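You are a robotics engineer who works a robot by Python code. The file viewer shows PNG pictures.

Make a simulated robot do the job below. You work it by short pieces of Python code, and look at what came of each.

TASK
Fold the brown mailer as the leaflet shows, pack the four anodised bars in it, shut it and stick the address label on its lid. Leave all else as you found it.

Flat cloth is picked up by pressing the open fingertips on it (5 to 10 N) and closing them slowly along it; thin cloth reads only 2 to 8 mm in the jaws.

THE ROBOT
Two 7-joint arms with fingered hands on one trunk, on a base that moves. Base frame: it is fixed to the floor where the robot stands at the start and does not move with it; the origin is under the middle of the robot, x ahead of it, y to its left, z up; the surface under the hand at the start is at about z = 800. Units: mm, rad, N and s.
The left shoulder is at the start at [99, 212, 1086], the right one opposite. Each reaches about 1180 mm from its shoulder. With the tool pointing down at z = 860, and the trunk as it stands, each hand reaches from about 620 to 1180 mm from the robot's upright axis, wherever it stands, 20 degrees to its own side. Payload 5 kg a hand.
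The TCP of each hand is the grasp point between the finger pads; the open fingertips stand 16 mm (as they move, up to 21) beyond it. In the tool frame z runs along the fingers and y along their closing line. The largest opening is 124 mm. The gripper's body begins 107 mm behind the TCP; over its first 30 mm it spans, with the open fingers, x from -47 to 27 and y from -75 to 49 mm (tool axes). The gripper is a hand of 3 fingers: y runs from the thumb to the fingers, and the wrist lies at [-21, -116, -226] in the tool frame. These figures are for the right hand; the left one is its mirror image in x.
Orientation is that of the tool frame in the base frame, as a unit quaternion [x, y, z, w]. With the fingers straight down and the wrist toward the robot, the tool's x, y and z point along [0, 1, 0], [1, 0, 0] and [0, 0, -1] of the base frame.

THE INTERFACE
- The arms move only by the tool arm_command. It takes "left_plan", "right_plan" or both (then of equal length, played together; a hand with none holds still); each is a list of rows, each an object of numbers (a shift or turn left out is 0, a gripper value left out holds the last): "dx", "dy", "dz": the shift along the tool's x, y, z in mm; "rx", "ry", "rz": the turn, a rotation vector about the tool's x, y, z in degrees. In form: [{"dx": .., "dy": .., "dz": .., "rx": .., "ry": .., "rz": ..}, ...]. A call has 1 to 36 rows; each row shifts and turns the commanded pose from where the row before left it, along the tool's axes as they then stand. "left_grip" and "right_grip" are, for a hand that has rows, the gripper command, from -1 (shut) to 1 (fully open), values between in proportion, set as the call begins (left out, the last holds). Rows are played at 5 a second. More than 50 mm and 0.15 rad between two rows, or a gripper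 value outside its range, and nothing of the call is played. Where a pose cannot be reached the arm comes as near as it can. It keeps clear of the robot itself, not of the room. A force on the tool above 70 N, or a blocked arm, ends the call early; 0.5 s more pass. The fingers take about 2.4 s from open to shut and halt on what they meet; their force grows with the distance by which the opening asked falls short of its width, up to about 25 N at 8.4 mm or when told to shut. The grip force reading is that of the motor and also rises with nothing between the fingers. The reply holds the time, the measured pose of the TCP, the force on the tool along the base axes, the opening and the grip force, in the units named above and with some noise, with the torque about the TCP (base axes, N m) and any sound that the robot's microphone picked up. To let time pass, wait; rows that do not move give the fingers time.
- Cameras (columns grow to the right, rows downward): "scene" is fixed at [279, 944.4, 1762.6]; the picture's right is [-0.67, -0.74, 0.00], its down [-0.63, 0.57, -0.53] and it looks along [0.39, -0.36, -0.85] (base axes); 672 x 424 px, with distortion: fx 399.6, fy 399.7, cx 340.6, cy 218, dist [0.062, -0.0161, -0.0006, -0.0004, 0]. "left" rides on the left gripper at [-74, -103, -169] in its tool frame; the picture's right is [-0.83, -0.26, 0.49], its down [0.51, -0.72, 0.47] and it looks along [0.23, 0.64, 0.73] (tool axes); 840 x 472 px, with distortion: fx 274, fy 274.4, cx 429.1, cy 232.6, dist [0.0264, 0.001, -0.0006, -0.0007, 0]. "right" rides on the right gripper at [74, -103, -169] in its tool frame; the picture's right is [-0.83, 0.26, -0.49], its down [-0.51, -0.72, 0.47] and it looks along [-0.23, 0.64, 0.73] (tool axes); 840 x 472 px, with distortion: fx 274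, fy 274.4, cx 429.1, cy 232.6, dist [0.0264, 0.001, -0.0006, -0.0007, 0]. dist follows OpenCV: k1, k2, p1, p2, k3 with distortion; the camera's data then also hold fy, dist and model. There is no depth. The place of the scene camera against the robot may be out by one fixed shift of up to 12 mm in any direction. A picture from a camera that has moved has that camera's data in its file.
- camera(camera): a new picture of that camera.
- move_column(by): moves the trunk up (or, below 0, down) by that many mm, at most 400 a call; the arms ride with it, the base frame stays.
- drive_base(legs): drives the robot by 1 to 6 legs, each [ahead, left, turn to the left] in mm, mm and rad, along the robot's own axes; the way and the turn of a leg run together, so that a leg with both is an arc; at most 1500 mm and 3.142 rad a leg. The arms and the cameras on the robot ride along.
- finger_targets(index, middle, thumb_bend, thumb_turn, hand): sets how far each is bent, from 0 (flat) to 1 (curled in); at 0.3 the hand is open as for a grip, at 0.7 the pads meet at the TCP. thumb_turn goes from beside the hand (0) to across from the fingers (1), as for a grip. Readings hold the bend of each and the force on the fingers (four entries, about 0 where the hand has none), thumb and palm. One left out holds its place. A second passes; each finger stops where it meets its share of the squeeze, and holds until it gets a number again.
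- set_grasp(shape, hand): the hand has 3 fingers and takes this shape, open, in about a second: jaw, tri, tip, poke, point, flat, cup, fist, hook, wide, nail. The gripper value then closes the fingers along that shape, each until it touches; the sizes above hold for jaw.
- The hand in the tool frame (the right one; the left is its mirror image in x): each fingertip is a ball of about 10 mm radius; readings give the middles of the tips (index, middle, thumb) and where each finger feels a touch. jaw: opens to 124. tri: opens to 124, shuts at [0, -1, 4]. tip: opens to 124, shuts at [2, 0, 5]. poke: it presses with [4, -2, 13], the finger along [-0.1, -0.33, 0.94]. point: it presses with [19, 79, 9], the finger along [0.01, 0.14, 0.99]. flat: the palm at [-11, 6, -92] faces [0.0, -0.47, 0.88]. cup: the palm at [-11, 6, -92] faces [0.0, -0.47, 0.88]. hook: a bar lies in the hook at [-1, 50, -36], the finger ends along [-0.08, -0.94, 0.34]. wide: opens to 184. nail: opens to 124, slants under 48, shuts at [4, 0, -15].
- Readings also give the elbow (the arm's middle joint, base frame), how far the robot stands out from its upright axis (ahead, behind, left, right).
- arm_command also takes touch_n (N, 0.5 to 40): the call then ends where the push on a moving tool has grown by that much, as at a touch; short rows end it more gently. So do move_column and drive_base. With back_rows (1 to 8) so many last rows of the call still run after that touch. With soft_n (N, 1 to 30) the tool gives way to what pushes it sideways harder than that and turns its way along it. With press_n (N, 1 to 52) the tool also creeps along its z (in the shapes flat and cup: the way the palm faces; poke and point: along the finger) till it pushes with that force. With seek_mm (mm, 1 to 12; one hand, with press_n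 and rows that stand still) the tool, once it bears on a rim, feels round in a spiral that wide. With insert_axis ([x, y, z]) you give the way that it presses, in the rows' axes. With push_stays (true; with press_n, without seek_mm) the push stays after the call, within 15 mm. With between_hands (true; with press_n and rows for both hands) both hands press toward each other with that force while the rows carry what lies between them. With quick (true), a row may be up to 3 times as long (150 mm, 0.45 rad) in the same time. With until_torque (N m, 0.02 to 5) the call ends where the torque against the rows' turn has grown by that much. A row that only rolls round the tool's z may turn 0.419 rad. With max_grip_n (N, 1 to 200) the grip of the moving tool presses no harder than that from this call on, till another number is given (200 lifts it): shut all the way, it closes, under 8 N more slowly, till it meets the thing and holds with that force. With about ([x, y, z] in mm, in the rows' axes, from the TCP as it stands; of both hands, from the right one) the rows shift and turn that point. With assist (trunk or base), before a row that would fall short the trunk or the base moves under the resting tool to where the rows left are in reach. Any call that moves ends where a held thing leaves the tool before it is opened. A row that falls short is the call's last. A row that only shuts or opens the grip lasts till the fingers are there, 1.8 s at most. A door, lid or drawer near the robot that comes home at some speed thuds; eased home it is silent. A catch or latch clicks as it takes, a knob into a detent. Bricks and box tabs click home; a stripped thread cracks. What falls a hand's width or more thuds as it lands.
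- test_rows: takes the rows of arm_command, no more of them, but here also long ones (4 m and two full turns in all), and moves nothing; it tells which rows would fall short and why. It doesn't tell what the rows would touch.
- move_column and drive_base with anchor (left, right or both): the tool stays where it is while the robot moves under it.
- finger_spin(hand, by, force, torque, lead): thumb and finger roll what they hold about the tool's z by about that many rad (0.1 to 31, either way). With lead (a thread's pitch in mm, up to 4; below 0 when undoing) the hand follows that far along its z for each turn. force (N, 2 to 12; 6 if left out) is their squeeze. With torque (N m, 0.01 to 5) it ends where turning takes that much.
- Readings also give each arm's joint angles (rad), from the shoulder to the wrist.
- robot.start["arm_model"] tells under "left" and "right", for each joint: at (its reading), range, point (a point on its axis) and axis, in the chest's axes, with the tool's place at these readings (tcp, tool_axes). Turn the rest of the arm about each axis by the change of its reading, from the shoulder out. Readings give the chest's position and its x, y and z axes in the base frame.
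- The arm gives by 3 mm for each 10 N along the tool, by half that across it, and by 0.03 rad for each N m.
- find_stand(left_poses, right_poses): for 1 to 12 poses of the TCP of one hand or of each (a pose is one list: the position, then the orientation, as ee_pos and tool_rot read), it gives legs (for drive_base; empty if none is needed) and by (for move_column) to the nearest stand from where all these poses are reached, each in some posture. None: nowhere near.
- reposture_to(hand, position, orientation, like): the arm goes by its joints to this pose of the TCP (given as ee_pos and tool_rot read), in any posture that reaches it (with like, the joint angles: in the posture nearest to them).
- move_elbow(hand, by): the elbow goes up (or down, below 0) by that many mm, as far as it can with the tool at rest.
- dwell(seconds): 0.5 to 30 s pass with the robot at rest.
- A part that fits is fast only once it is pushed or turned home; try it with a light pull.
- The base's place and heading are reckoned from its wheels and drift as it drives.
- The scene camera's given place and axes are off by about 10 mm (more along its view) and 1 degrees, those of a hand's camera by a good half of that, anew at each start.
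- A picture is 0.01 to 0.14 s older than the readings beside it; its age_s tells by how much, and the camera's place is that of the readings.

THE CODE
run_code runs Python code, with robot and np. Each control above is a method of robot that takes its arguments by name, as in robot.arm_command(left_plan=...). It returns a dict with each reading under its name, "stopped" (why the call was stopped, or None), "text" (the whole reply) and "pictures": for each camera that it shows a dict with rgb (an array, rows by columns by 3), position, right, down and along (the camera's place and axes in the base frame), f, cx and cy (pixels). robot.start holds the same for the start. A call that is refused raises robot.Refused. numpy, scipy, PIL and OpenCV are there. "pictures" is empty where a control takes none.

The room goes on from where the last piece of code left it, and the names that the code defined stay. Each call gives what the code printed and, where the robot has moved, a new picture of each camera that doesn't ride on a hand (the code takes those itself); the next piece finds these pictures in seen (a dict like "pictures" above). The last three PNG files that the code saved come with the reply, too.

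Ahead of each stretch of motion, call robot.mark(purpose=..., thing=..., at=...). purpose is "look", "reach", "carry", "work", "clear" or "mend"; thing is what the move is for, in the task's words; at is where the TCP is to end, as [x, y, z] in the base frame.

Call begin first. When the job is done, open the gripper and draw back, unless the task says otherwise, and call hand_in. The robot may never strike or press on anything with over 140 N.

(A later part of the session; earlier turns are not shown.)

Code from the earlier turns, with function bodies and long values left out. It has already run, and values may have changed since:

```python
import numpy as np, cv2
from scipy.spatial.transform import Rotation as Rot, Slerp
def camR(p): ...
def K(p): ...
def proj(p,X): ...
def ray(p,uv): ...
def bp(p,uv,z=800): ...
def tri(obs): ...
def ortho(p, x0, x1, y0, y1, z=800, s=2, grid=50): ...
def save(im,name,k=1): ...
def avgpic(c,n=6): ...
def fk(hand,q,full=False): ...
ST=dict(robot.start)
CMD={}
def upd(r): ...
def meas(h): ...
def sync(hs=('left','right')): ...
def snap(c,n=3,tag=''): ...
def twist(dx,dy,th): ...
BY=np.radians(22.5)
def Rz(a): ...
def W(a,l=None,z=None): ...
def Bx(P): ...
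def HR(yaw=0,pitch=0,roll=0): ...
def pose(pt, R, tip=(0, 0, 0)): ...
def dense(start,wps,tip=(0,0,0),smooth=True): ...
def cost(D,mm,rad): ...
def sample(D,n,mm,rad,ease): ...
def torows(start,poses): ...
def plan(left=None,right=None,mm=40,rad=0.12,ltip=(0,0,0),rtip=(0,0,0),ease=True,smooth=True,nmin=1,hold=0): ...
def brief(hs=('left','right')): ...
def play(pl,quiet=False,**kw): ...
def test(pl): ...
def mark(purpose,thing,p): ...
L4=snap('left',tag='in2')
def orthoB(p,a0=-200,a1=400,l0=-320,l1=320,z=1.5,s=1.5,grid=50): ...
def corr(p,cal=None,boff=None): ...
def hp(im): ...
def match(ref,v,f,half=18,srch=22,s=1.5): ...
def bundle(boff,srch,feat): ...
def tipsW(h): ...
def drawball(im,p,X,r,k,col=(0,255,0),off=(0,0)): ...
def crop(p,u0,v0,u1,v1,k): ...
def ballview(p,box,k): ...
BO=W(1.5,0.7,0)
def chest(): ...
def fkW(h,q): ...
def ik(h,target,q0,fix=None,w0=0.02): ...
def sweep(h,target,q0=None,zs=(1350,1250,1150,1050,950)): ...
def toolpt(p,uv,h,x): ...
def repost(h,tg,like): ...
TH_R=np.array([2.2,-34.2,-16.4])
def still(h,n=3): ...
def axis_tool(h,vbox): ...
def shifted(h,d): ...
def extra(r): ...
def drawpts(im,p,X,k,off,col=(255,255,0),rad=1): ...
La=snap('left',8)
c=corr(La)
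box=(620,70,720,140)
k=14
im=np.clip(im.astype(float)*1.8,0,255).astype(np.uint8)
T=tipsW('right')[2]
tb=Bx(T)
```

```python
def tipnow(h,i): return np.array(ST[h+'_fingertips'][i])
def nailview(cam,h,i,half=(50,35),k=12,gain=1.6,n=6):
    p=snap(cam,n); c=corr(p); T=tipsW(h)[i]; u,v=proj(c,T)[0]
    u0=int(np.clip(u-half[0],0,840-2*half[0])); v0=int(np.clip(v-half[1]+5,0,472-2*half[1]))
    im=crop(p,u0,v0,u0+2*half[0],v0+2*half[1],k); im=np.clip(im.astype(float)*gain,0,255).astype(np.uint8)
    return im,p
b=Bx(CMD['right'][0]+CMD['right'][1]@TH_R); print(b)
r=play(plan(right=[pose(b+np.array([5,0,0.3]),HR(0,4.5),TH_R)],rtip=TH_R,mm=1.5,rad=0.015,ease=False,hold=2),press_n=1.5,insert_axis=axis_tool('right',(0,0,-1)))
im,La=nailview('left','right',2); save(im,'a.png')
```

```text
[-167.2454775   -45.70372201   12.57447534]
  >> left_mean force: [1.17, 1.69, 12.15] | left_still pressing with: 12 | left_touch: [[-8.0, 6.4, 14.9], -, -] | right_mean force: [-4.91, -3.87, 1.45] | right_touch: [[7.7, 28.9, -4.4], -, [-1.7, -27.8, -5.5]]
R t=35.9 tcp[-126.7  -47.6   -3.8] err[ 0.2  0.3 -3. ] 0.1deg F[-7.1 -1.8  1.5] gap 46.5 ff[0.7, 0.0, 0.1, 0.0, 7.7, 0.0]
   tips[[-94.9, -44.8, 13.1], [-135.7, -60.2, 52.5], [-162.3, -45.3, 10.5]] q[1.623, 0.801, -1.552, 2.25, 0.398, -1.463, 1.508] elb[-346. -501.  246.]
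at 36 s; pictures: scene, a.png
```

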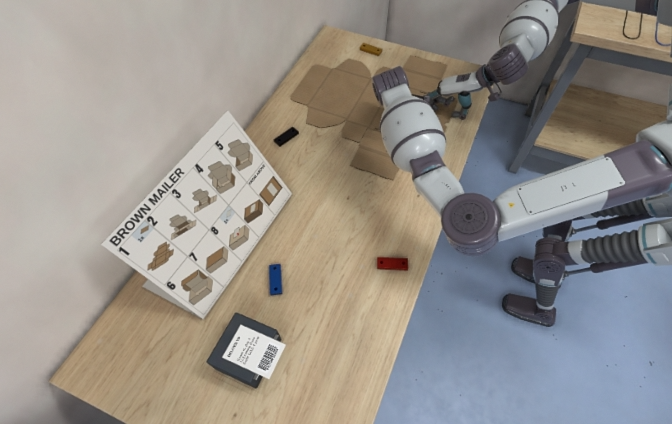

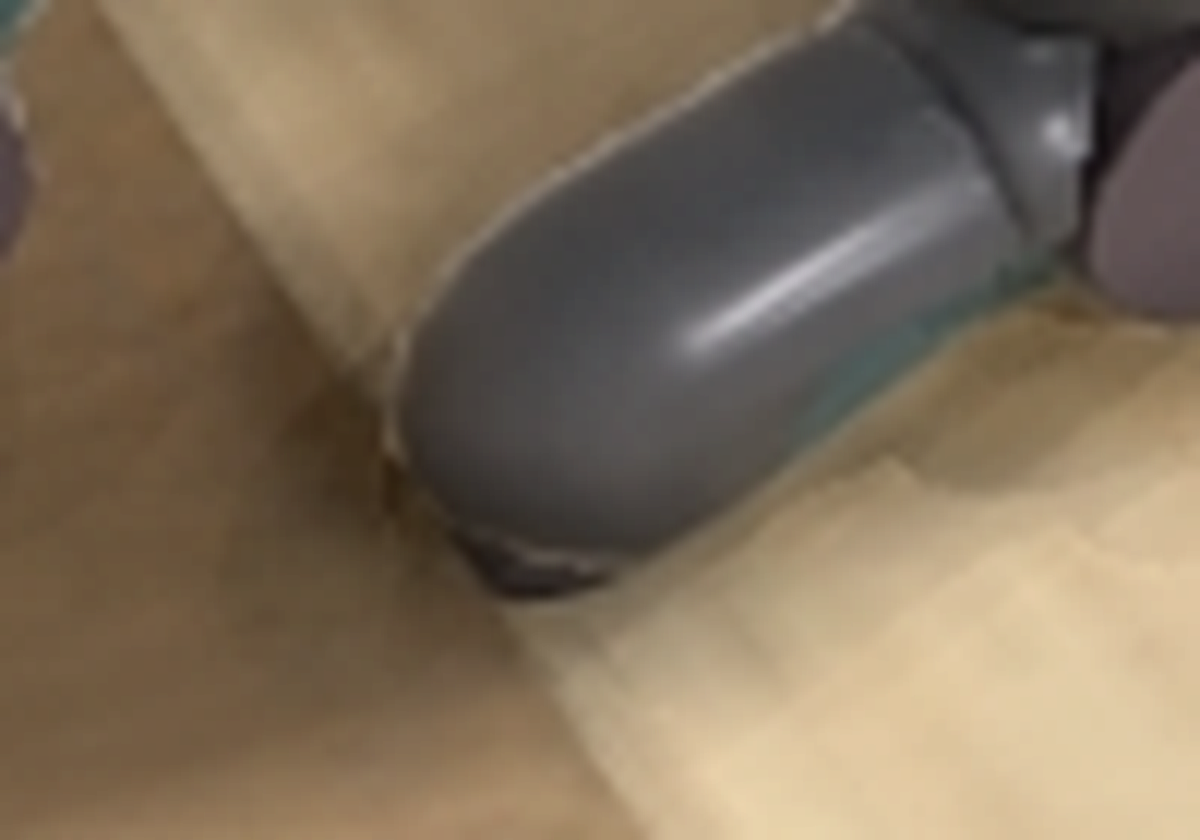

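```python
def arcrel(h,th0,th1,Rr,inward,n,dr=0):
    # relative arc: panel points outward at angle th above the table; inward = unit vector toward the hinge
    inward=np.array(inward,float); out=[]
    f=lambda th,r: -inward*r*np.cos(np.radians(th))+np.array([0,0,r*np.sin(np.radians(th))])
    for t in np.linspace(0,1,n+1)[1:]:
        out.append(shifted(h,f(th0+(th1-th0)*t,Rr+dr*t)-f(th0,Rr)))
    return out
mark('work','brown mailer',shifted('right',(5,0,28))[0])
r=play({'right':arcrel('right',0,20,80.5,(1,0,0),6)})
La=snap('left'); save(crop(La,480,0,800,200,4.5),'a.png'); Ra=snap('right'); save(Ra['rgb'],'b.png',1.5)
```

```text
>> left_still pressing with: 12 | left_touch: [[-8.1, 6.2, 14.3], -, -]
R t=37.5 tcp[-121.   -48.2   24.7] err[ 0.8 -0.6  1. ] 0.1deg F[-0.7 -0.   0.1] gap 46.5 ff[0.1, 0.0, 0.0, 0.0, 0.1, 0.0]
   tips[[-89.2, -45.4, 41.7], [-130.1, -60.9, 81.0], [-156.1, -44.8, 37.4]] q[1.651, 0.803, -1.513, 2.264, 0.45, -1.489, 1.485] elb[-339. -501.  255.]
at 38 s; pictures: scene, a.png, b.png
```

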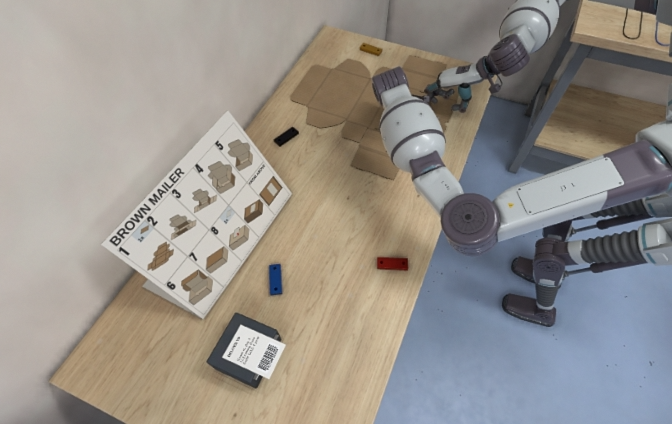

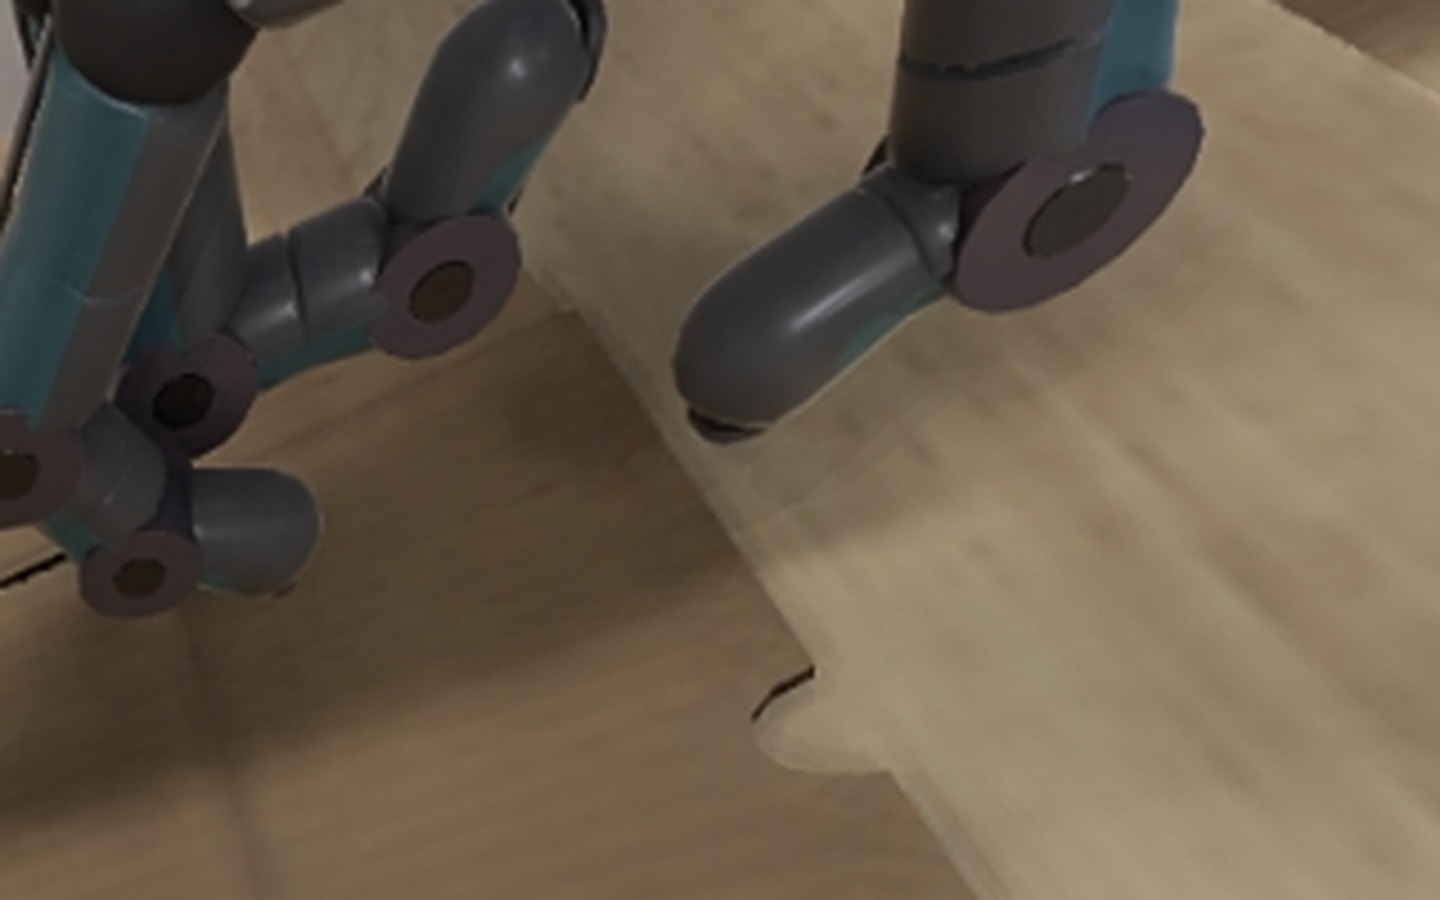

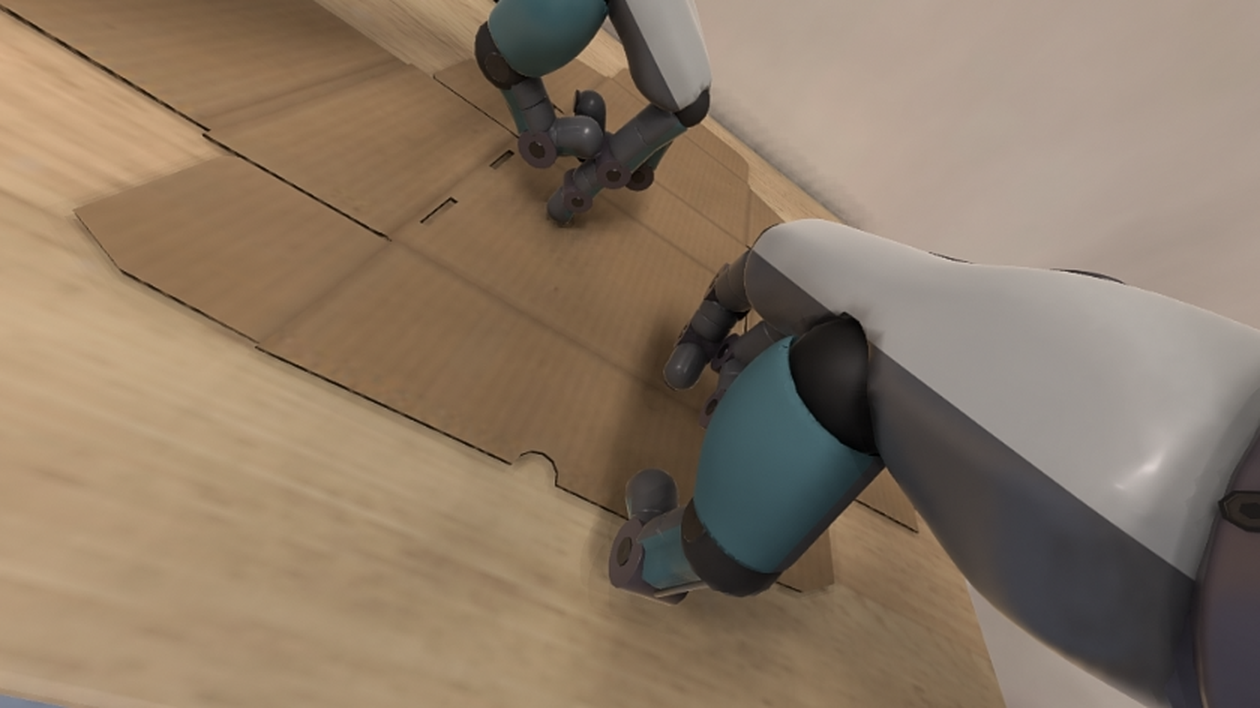

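```python
# blank model: name -> (parent, hinge point, hinge axis, polygon in flat coords)
PAN={}
def addp(n,par,p,ax,poly): PAN[n]=(par,np.array(p,float),np.array(ax,float),np.array([(x,y,0.) for x,y in poly]))
addp('base',None,(0,0,0),(1,0,0),[(-76.5,-118),(-76.5,118),(76.5,118),(76.5,-118)])
addp('front','base',(-76.5,0,0),(0,1,0),[(-76.5,116),(-157,116),(-157,11),(-149,8),(-146,0),(-149,-8),(-157,-11),(-157,-116),(-76.5,-116)])
addp('back','base',(76.5,0,0),(0,-1,0),[(76.5,116),(158,116),(158,-116),(76.5,-116)])
addp('lid','back',(158,0,0),(0,-1,0),[(158,107.5),(308,107.5),(308,-107.5),(158,-107.5)])
addp('tuck','lid',(308,0,0),(0,-1,0),[(308,103),(367,103),(378,98),(382,88),(382,-88),(378,-98),(367,-103),(308,-103)])
for s,n in((1,'L'),(-1,'R')):
    m=lambda P:[(x,s*y) for x,y in P]
    addp('fe'+n,'front',(0,s*116,0),(s,0,0),m([(-78.5,116),(-78.5,184),(-82,188),(-138,188),(-151,162),(-155,116)]))
    addp('be'+n,'back',(0,s*116,0),(s,0,0),m([(79.5,116),(79.5,184),(83,188),(139,188),(152,162),(156,116)]))
    addp('side'+n,'base',(0,s*118,0),(s,0,0),m([(-77.5,118),(-77.5,199),(77.5,199),(77.5,118)]))
    addp('br'+n,'side'+n,(0,s*199,0),(s,0,0),m([(-74,199),(-74,207),(74,207),(74,199)]))
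    addp('in'+n,'br'+n,(0,s*207,0),(s,0,0),m([(-74,207),(-70.5,285),(-53,285),(-52,288),(-28,288),(-27,285),(27,285),(28,288),(52,288),(53,285),(70.5,285),(74,207)]))
    addp('df'+n,'lid',(0,s*107.5,0),(s,0,0),m([(160,107.5),(165,125),(180,143),(200,162),(227,179),(275,179),(300,107.5)]))
ANG={n:0. for n in PAN}
ZB=1.3
def pantf(n,ang):
    par,p,ax,_=PAN[n]
    if par is None: return np.eye(3),np.array([0,0,ZB])
    Rp,tp=pantf(par,ang); Ri=Rot.from_rotvec(ax*np.radians(ang[n])).as_matrix()
    return Rp@Ri,Rp@(p-Ri@p)+tp
def panpt(n,xy,ang=None,off=0):
    R,t=pantf(n,ANG if ang is None else ang); return R@np.array([xy[0],xy[1],off],float)+t
def panpoly(n,ang=None):
    R,t=pantf(n,ANG if ang is None else ang); return PAN[n][3]@R.T+t
def overlay(p,ang=None,k=1.7,box=None,names=None,gain=1.0,step=4,raw=False):
    c=p if raw else corr(p); h,w=p['rgb'].shape[:2]; box=box or (0,0,w,h)
    im=crop(p,*box,k); im=np.clip(im*float(gain),0,255).astype(np.uint8)
    for n in (names or PAN):
        P=panpoly(n,ang); pts=[]
        for a,b in zip(P,np.roll(P,-1,0)):
            m=max(1,int(np.linalg.norm(b-a)/step)); pts+=[a+(b-a)*i/m for i in range(m)]
        col=(0,255,0) if n[:2] in('ba','fr','li','si') else (255,0,0) if n[:2] in('fe','be','df') else (0,200,255)
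        drawpts(im,c,W(np.array(pts)),k,box[:2],col,1)
    return im
save(overlay(Ra),'a.png');save(overlay(La),'b.png');save(orthoB(corr(Ra),-200,200,-200,320,s=2.5),'c.png')
```

```text
at 38 s; pictures: a.png, b.png, c.png
```

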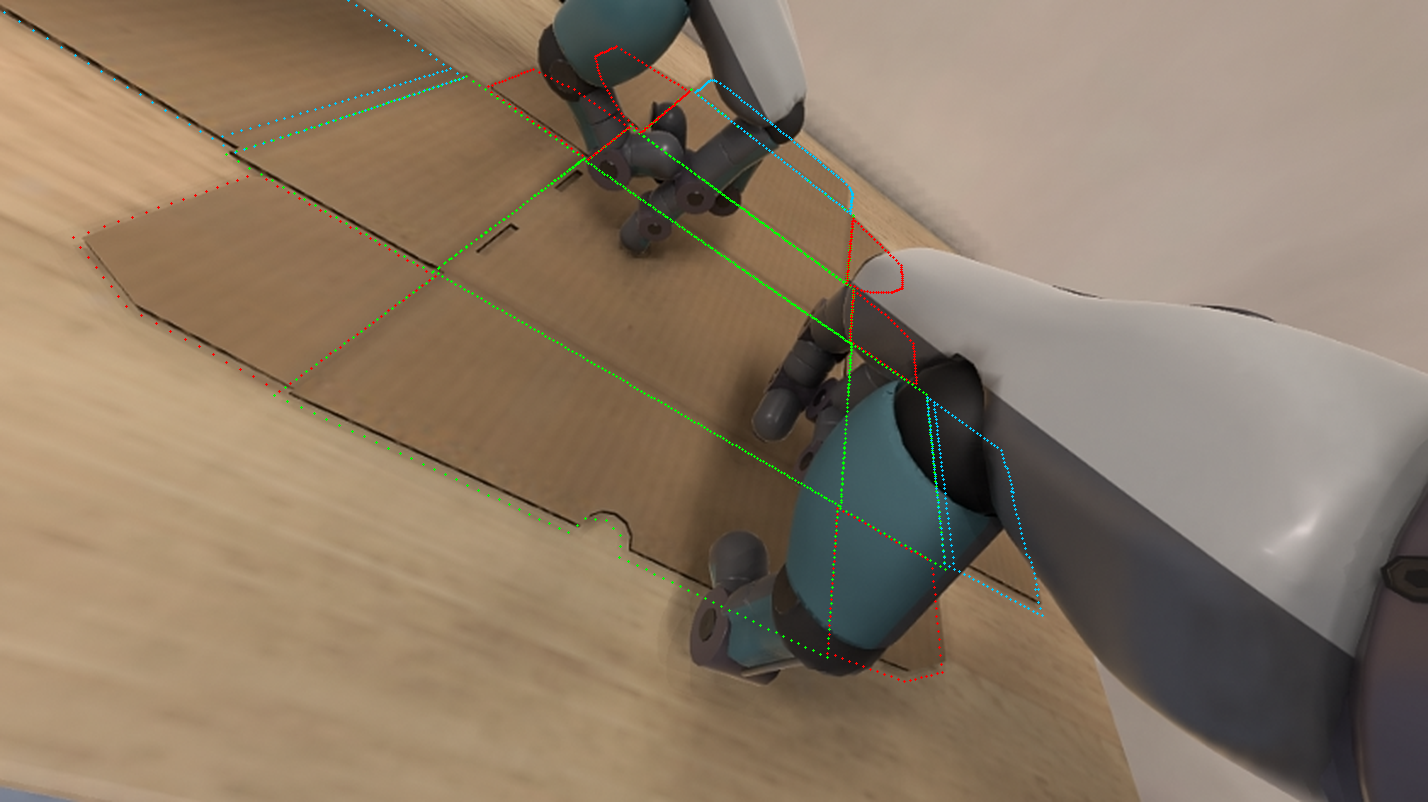

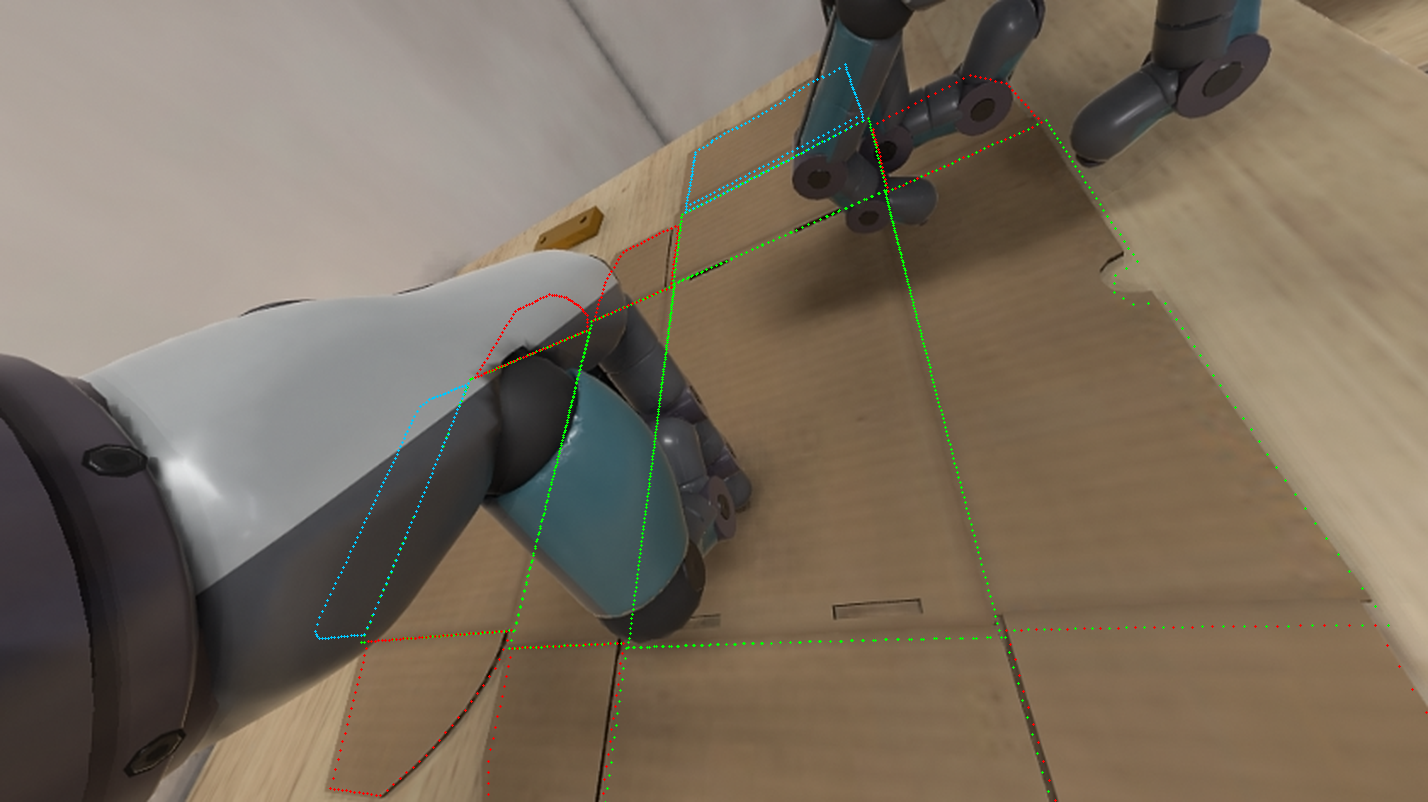

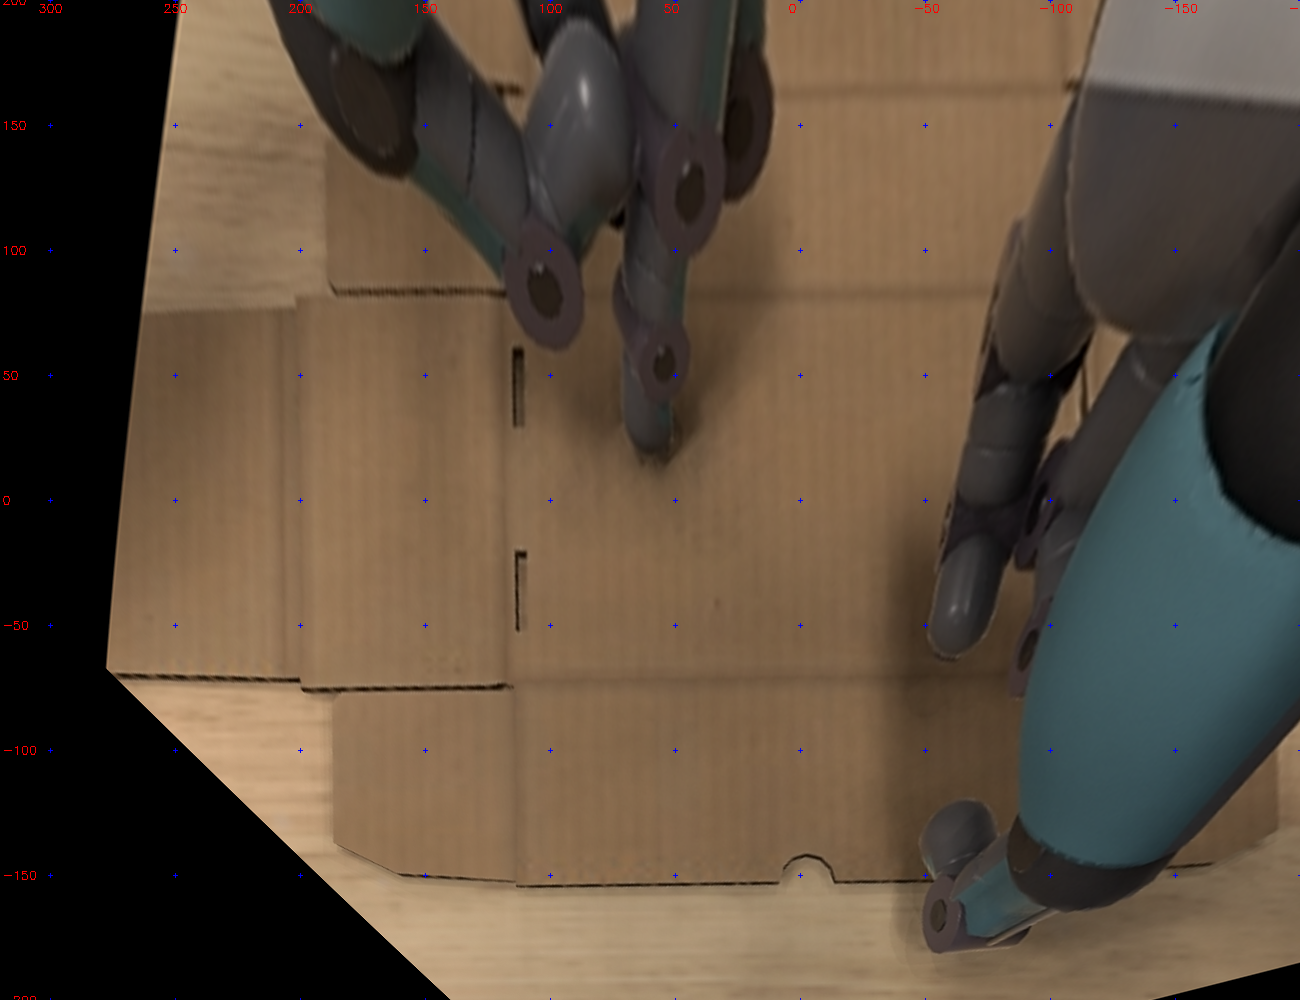

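```python
def reframe(da,dl,dyaw):
    global BO,BY
    BO=W(da,dl,0); BY=BY+np.radians(dyaw)
reframe(3.0,-1.0,0.9)
sync(['left'])
mark('mend','brown mailer',W(-130,-35,30))
r=play(still('left',4),press_n=24,push_stays=True,insert_axis=axis_tool('left',(0,0,-1)),quiet=True)
r=play(plan(right=[pose((-172,-35,36),HR(0,8),(1.5,-47,-10))],nmin=5,hold=1),right_grip=0.15)
print(ST['right_fingertips'],ST['right_bend'])
La=snap('left'); save(crop(La,480,0,800,200,4.5),'a.png')
```

```text
>> left_mean force: [4.67, -0.04, 20.96] | left_still pressing with: 24 | left_touch: [[-8.2, 4.8, 15.2], -, -] | right_mean force: [0.02, -0.29, 0.02]
  >> left_still pressing with: 24 | left_touch: [[-8.0, 6.0, 13.8], -, -]
R t=40.1 tcp[-123.3  -37.7   32.1] err[ 0.7 -1.2 -0.5] 0.3deg F[-0.6  0.9  0.2] gap 71.3 ff[0.0, 0.0, 0.0, 0.0, 0.1, 0.0]
   tips[[-77.4, -37.7, 33.5], [-135.4, -50.3, 87.8], [-168.2, -37.4, 21.6]] q[1.663, 0.794, -1.534, 2.283, 0.393, -1.492, 1.501] elb[-347. -490.  258.]
[[0.0, 45.7, 4.8], [-12.7, -4.4, -56.8], [0.3, -45.9, 4.3]] [0.47, 0.93, 0.47, 1.0]
at 40 s; pictures: scene, a.png
```

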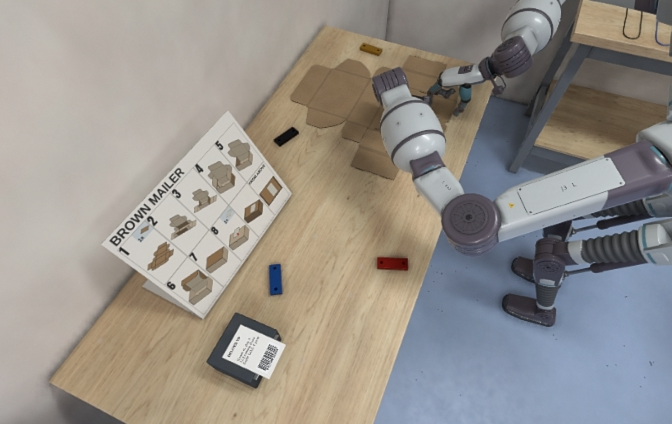

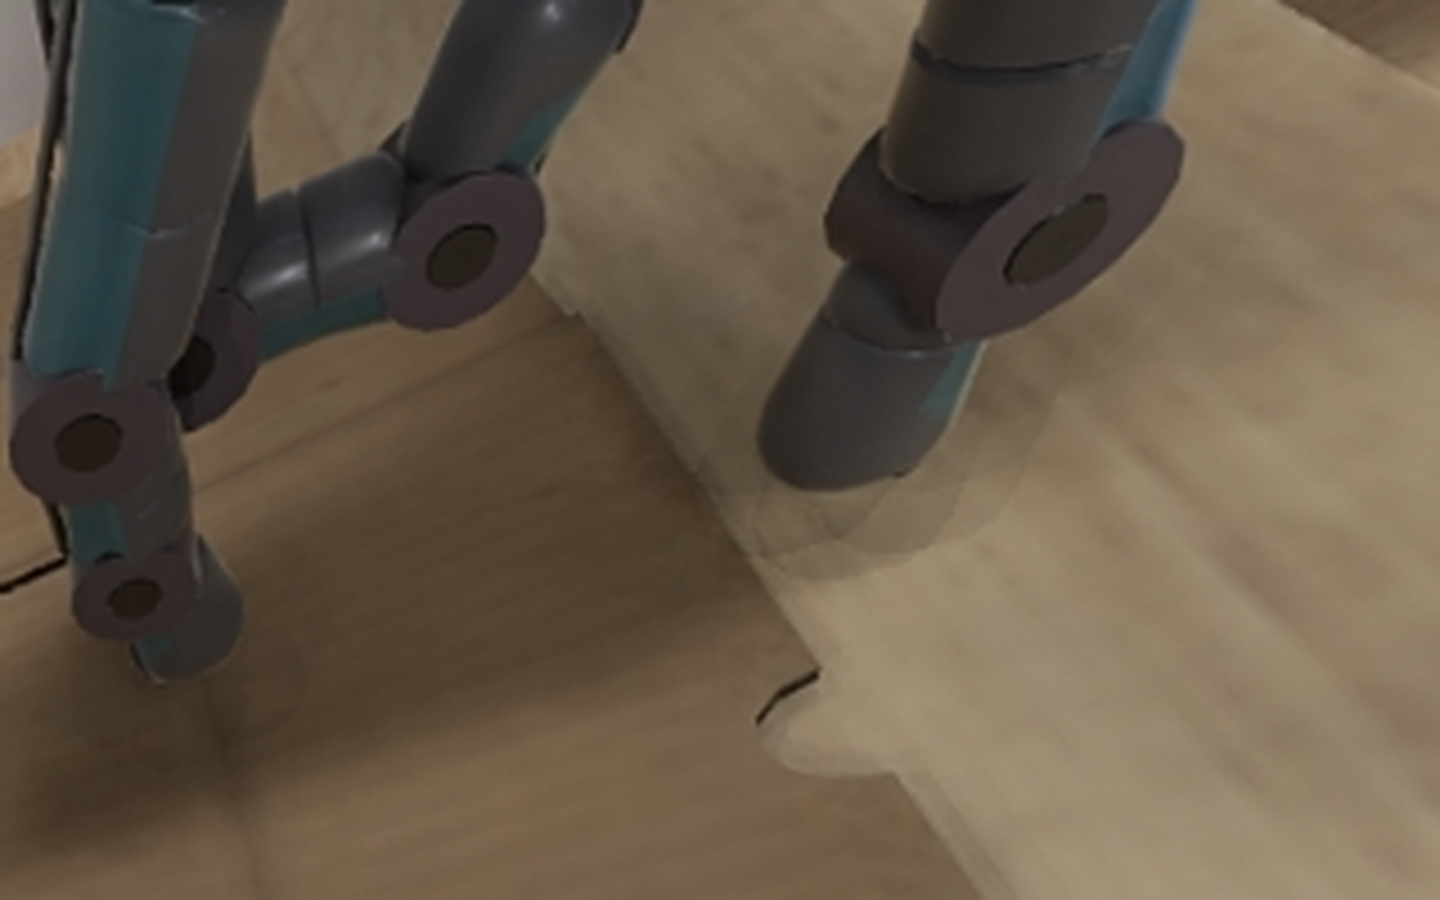

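```python
c=corr(La)
for n,uv,x in [('th IP',(480+1057/4.5,240/4.5),13),('idx DIP',(480+134/4.5,599/4.5),9),('idx PIP',(480+88/4.5,444/4.5),11)]:
    print(n,toolpt(c,np.array(uv)-0.5,'right',x).round(1))
im=ballview(La,(480,0,800,200),4.5); save(im,'a.png')
TH2=np.array([0.3,-45.9,4.3])
for pit in (30,40): sweep('right',pose((-165,-35,12),HR(0,pit),TH2),zs=(1150,1050,950))
```

```text
th IP [ 13.  -52.7 -24.2]
idx DIP [  9.   54.3 -12.4]
idx PIP [ 11.   56.5 -41.9]
   1150 [ 1.99  0.69 -2.13  2.36 -0.08 -1.6   1.98] err 0.0 margin 0.16 elbow [-294. -461.  350.]
   1050 [ 1.66  0.79 -1.77  2.36 -0.17 -1.56  1.7 ] err 0.0 margin 0.16 elbow [-352. -493.  250.]
   950 [ 1.28  0.79 -1.36  2.36 -0.25 -1.5   1.42] err 0.0 margin 0.16 elbow [-422. -491.  150.]
   1150 [ 2.    0.63 -2.26  2.36 -0.28 -1.74  2.08] err 0.0 margin 0.16 elbow [-277. -438.  350.]
   1050 [ 1.68  0.77 -1.9   2.36 -0.41 -1.64  1.79] err 0.0 margin 0.16 elbow [-345. -486.  250.]
   950 [ 1.28  0.8  -1.47  2.36 -0.51 -1.5   1.51] err 0.0 margin 0.16 elbow [-428. -495.  150.]
at 40 s; pictures: a.png
```

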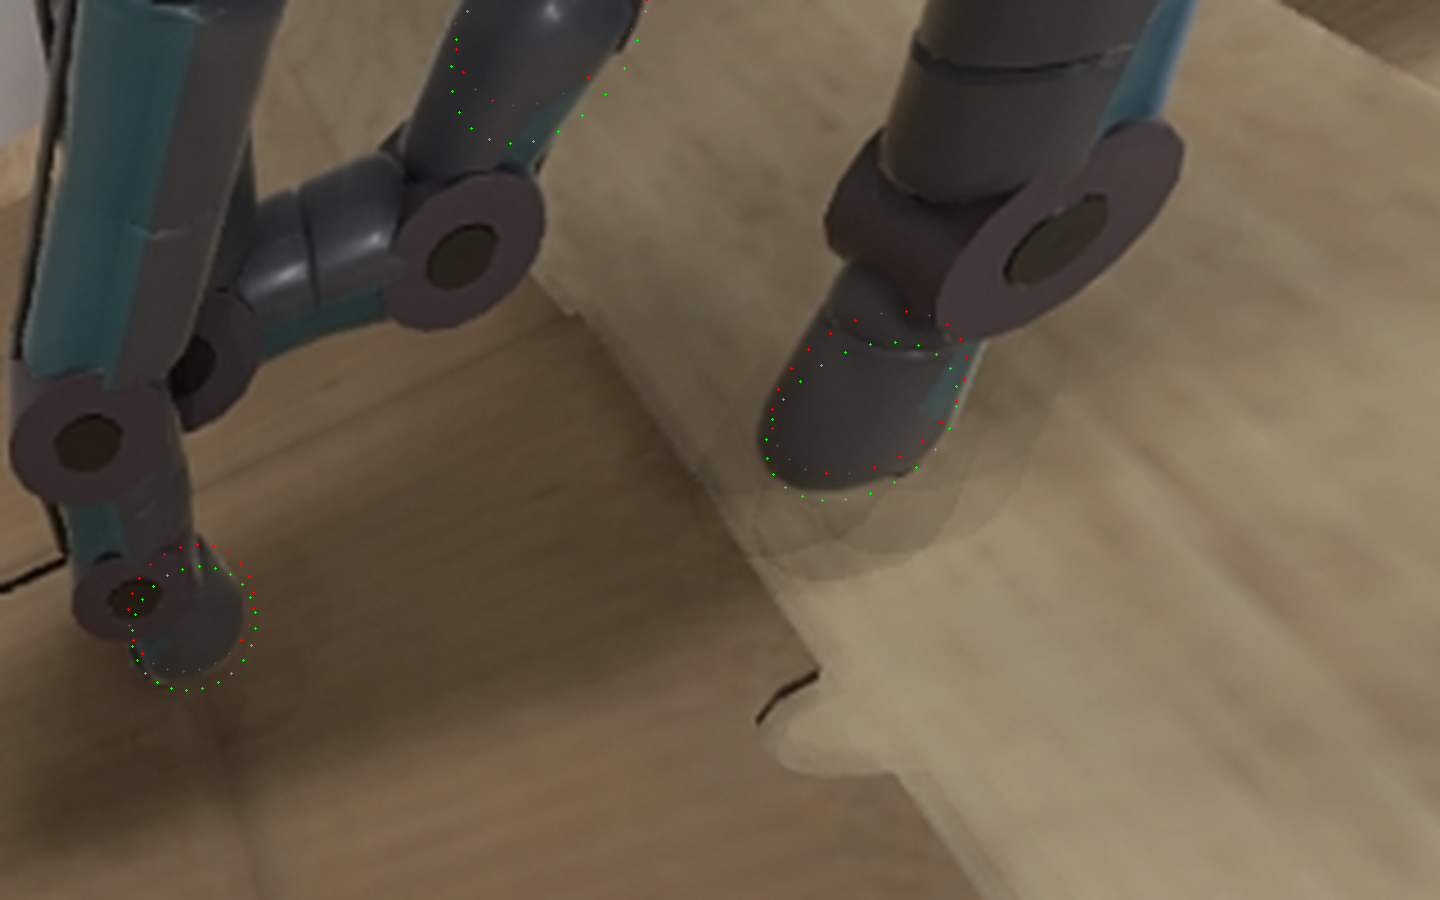

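```python
def touchinfo(h,r):
    t=r.get(h+'_touch')
    line=[l for l in r['text'].split('\n') if l.startswith(h+'_touch')]
    if not line: print('  no touch',h); return
    T=eval(line[0].split(':',1)[1].replace('-,','None,').replace('-]','None]'))
    p,R=meas(h)
    for i,t in enumerate(T):
        if t is not None: print('  touch',h,i,'rel ball (box axes)',((R@(np.array(t)-tipnow(h,i)))@Rz(BY)).round(1),'at',Bx(p+R@np.array(t)).round(1))
pR=pose((-168,-35,15),HR(0,38),TH2)
mark('reach','brown mailer',pR[0])
play(plan(right=[pR],rtip=TH2,rad=0.1),quiet=True)
r=play(still('right',6),press_n=3,insert_axis=axis_tool('right',(0,0,-1))); touchinfo('right',r)
im,La=nailview('left','right',2); save(im,'a.png')
```

```text
>> left_still pressing with: 24 | left_touch: [[-8.3, 5.8, 15.5], -, -]
  >> left_mean force: [3.2, 1.24, 23.51] | left_still pressing with: 24 | left_touch: [[-7.6, 5.2, 15.0], -, -] | right_mean force: [-0.3, -0.16, 1.27] | right_touch: [-, -, [6.7, -51.9, 15.0]]
R t=44.2 tcp[-132.5  -36.8   42.3] err[ 2.  -1.5 -4.3] 0.6deg F[-0.3 -0.9  2.4] gap 71.2 ff[0.0, 0.1, 0.0, 0.1, 2.5, 0.0]
   tips[[-93.5, -37.4, 65.5], [-170.5, -49.6, 84.7], [-167.4, -37.2, 12.0]] q[1.52, 0.801, -1.707, 2.363, -0.393, -1.578, 1.663] elb[-376. -500.  213.]
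  touch right 2 rel ball (box axes) [  2.8   7.2 -13.1] at [-164.6  -29.9   -1.1]
at 44 s; pictures: scene, a.png
```

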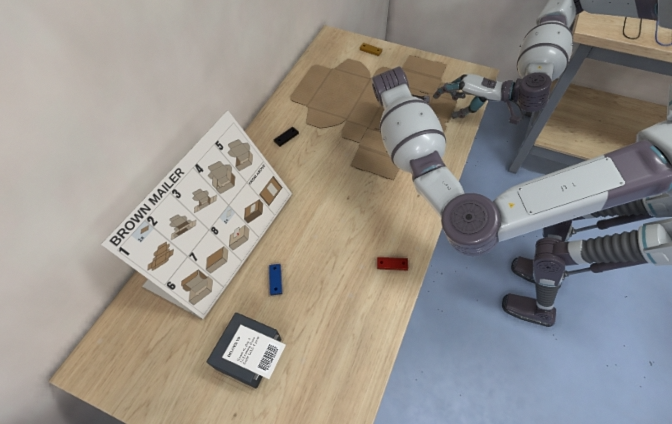

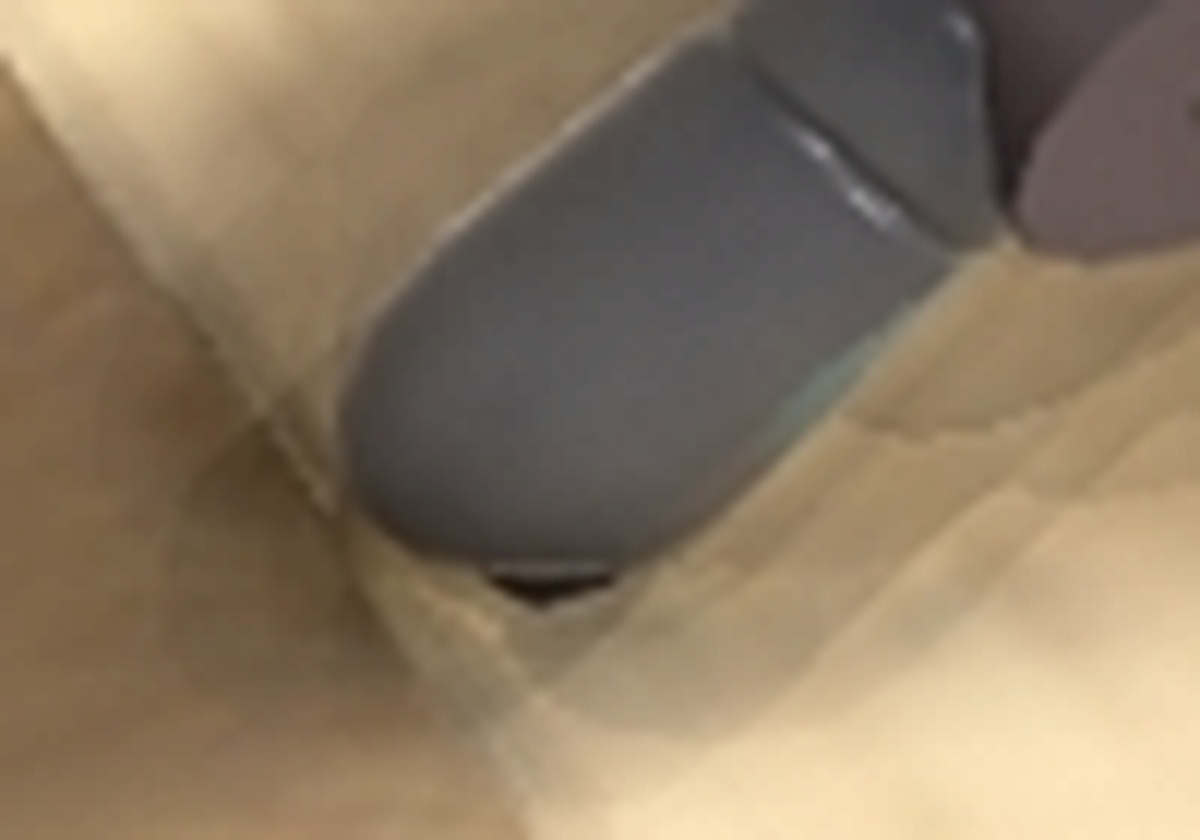

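```python
NAIL_R=np.array([6.7,-51.7,15.2])
b=Bx(CMD['right'][0]+CMD['right'][1]@NAIL_R); print(b)
mark('work','brown mailer',W(-120,-45,42))
play(plan(right=[pose(b+np.array([1,0,1.5]),HR(-8,38),NAIL_R),pose(b+np.array([2,0,0.3]),HR(-17,38),NAIL_R)],rtip=NAIL_R,rad=0.08),quiet=True)
r=play(plan(right=[shifted('right',(8,0,0))],mm=1.0,ease=False,hold=2),press_n=2.5,insert_axis=axis_tool('right',(0,0,-1))); touchinfo('right',r)
im,La=nailview('left','right',2); save(im,'a.png')
```

```text
[-164.31352952  -29.9095434    -1.17191423]
  >> left_still pressing with: 24 | left_touch: [[-7.4, 6.3, 14.7], -, -] | right_touch: [-, -, [5.1, -52.4, 15.5]]
  >> left_mean force: [2.14, 2.45, 24.29] | left_still pressing with: 24 | left_touch: [[-8.3, 6.0, 15.4], -, -] | right_mean force: [-2.44, 0.14, 4.12] | right_touch: [-, -, [3.0, -52.8, 15.0]]
R t=48.4 tcp[-127.4  -44.1   44.7] err[-1.1  1.4  1.8] 0.2deg F[-1.2  3.1  2.3] gap 71.3 ff[0.0, 0.1, 0.0, 0.0, 5.9, 0.0]
   tips[[-90.5, -56.0, 68.4], [-168.0, -45.0, 86.6], [-161.8, -34.3, 12.7]] q[1.449, 0.654, -1.621, 2.297, -0.398, -1.92, 1.655] elb[-353. -442.  168.]
  touch right 2 rel ball (box axes) [  4.5   2.6 -12.5] at [-157.3  -31.7    0.3]
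at 48 s; pictures: scene, a.png
```

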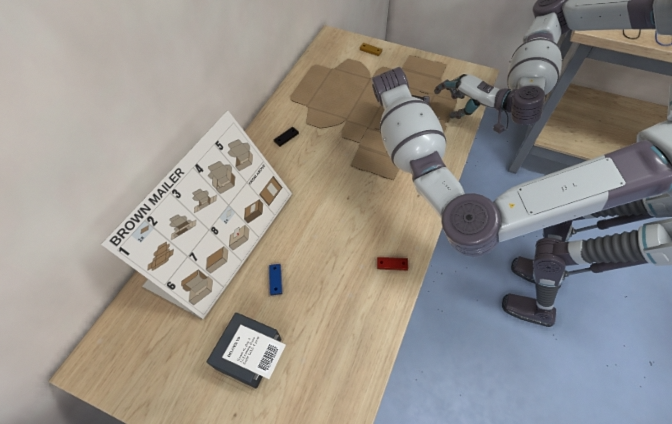

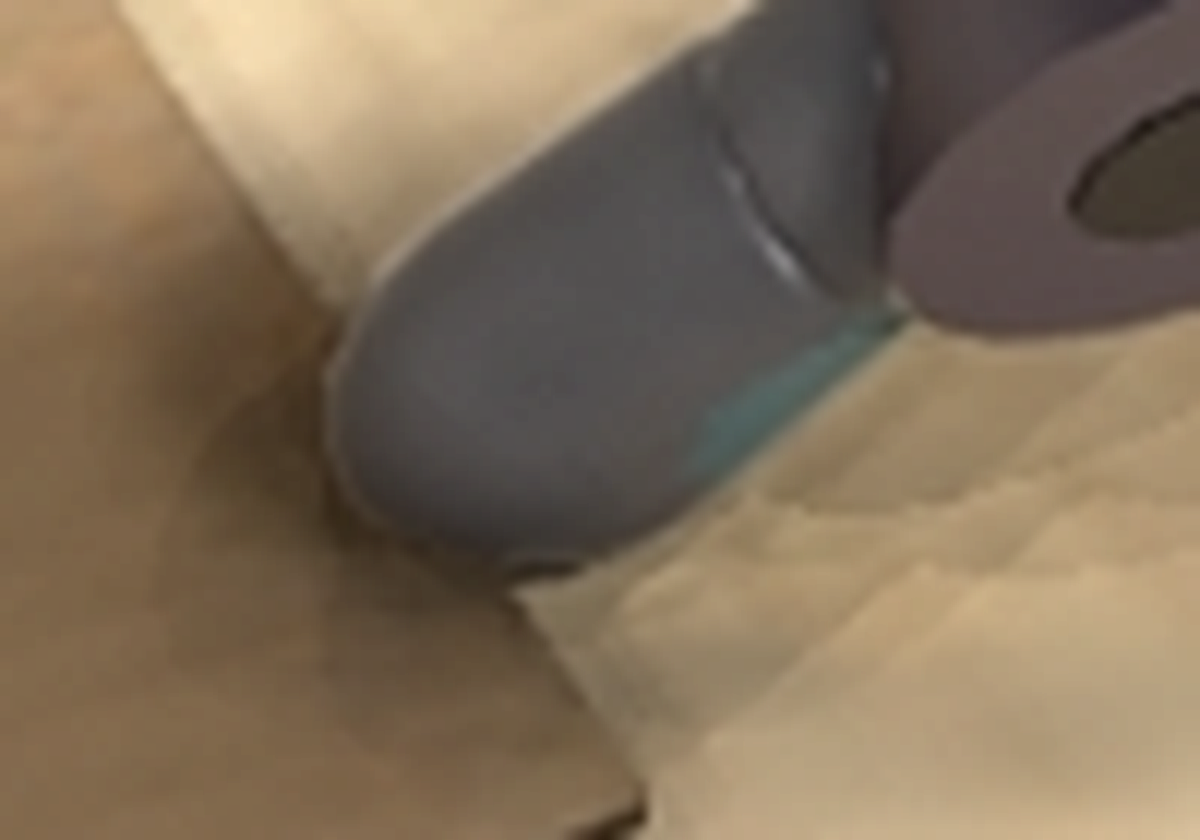

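```python
mark('work','brown mailer',shifted('right',(3,0,0))[0])
r=play(still('right',5),press_n=6,insert_axis=axis_tool('right',(1,0,0))); touchinfo('right',r)
im,La=nailview('left','right',2); save(im,'a.png')
```

```text
>> left_mean force: [2.29, 2.48, 24.0] | left_still pressing with: 24 | left_touch: [[-7.8, 6.4, 15.1], -, -] | right_mean force: [-4.31, 0.97, 2.01] | right_touch: [-, -, [1.4, -52.5, 14.2]]
R t=50.0 tcp[-126.1  -42.9   44.7] err[1.3 1.3 0. ] 0.1deg F[-5.   2.3  1.4] gap 71.2 ff[0.1, 0.0, 0.1, 0.0, 8.5, 0.0]
   tips[[-89.2, -54.7, 68.4], [-166.6, -43.7, 86.7], [-160.1, -34.5, 13.2]] q[1.449, 0.653, -1.618, 2.293, -0.393, -1.916, 1.653] elb[-353. -442.  168.]
  touch right 2 rel ball (box axes) [  3.4   2.5 -12.1] at [-156.8  -32.     1.1]
at 50 s; pictures: scene, a.png
```

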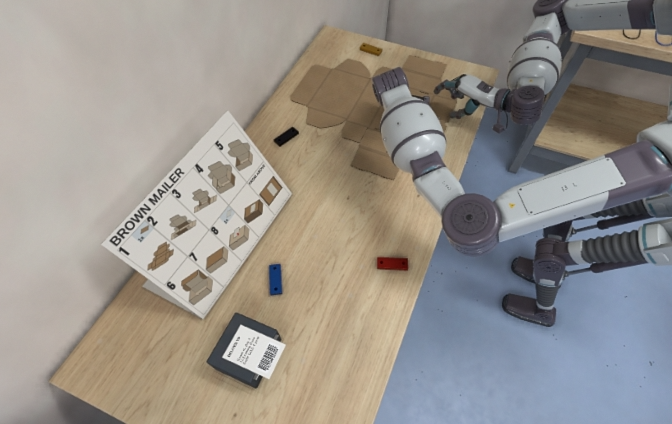

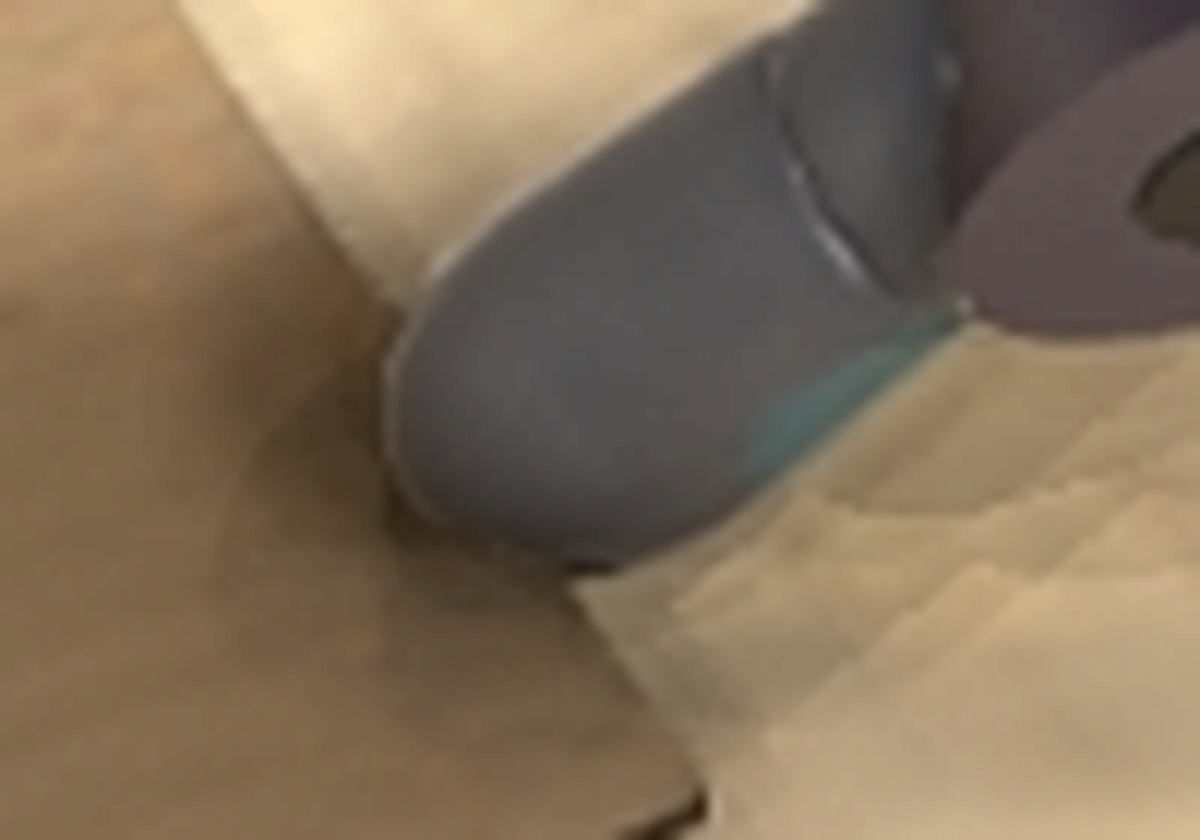

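```python
mark('work','brown mailer',shifted('right',(3,0,21))[0])
r=play({'right':arcrel('right',0,15,80.5,(1,0,0),8)},press_n=6,insert_axis=axis_tool('right',(1,0,-0.12))); touchinfo('right',r)
im,La=nailview('left','right',2); save(im,'a.png'); save(La['rgb'],'b.png',1.5)
```

```text
>> left_still pressing with: 24 | left_touch: [[-7.7, 7.7, 15.0], -, -] | right_touch: [-, -, [-2.0, -51.1, 14.7]]
R t=51.9 tcp[-123.7  -43.9   63.3] err[-0.4 -1.  -2.2] 0.3deg F[-3.9  0.1 -1.7] gap 71.2 ff[0.0, 0.0, 0.1, 0.1, 6.0, 0.0]
   tips[[-86.7, -55.5, 87.0], [-164.2, -44.7, 105.3], [-157.5, -36.7, 33.0]] q[1.463, 0.654, -1.59, 2.314, -0.374, -1.927, 1.62] elb[-350. -437.  172.]
  touch right 2 rel ball (box axes) [  3.4  -0.3 -12.9] at [-154.1  -37.    20.2]
at 52 s; pictures: scene, a.png, b.png
```

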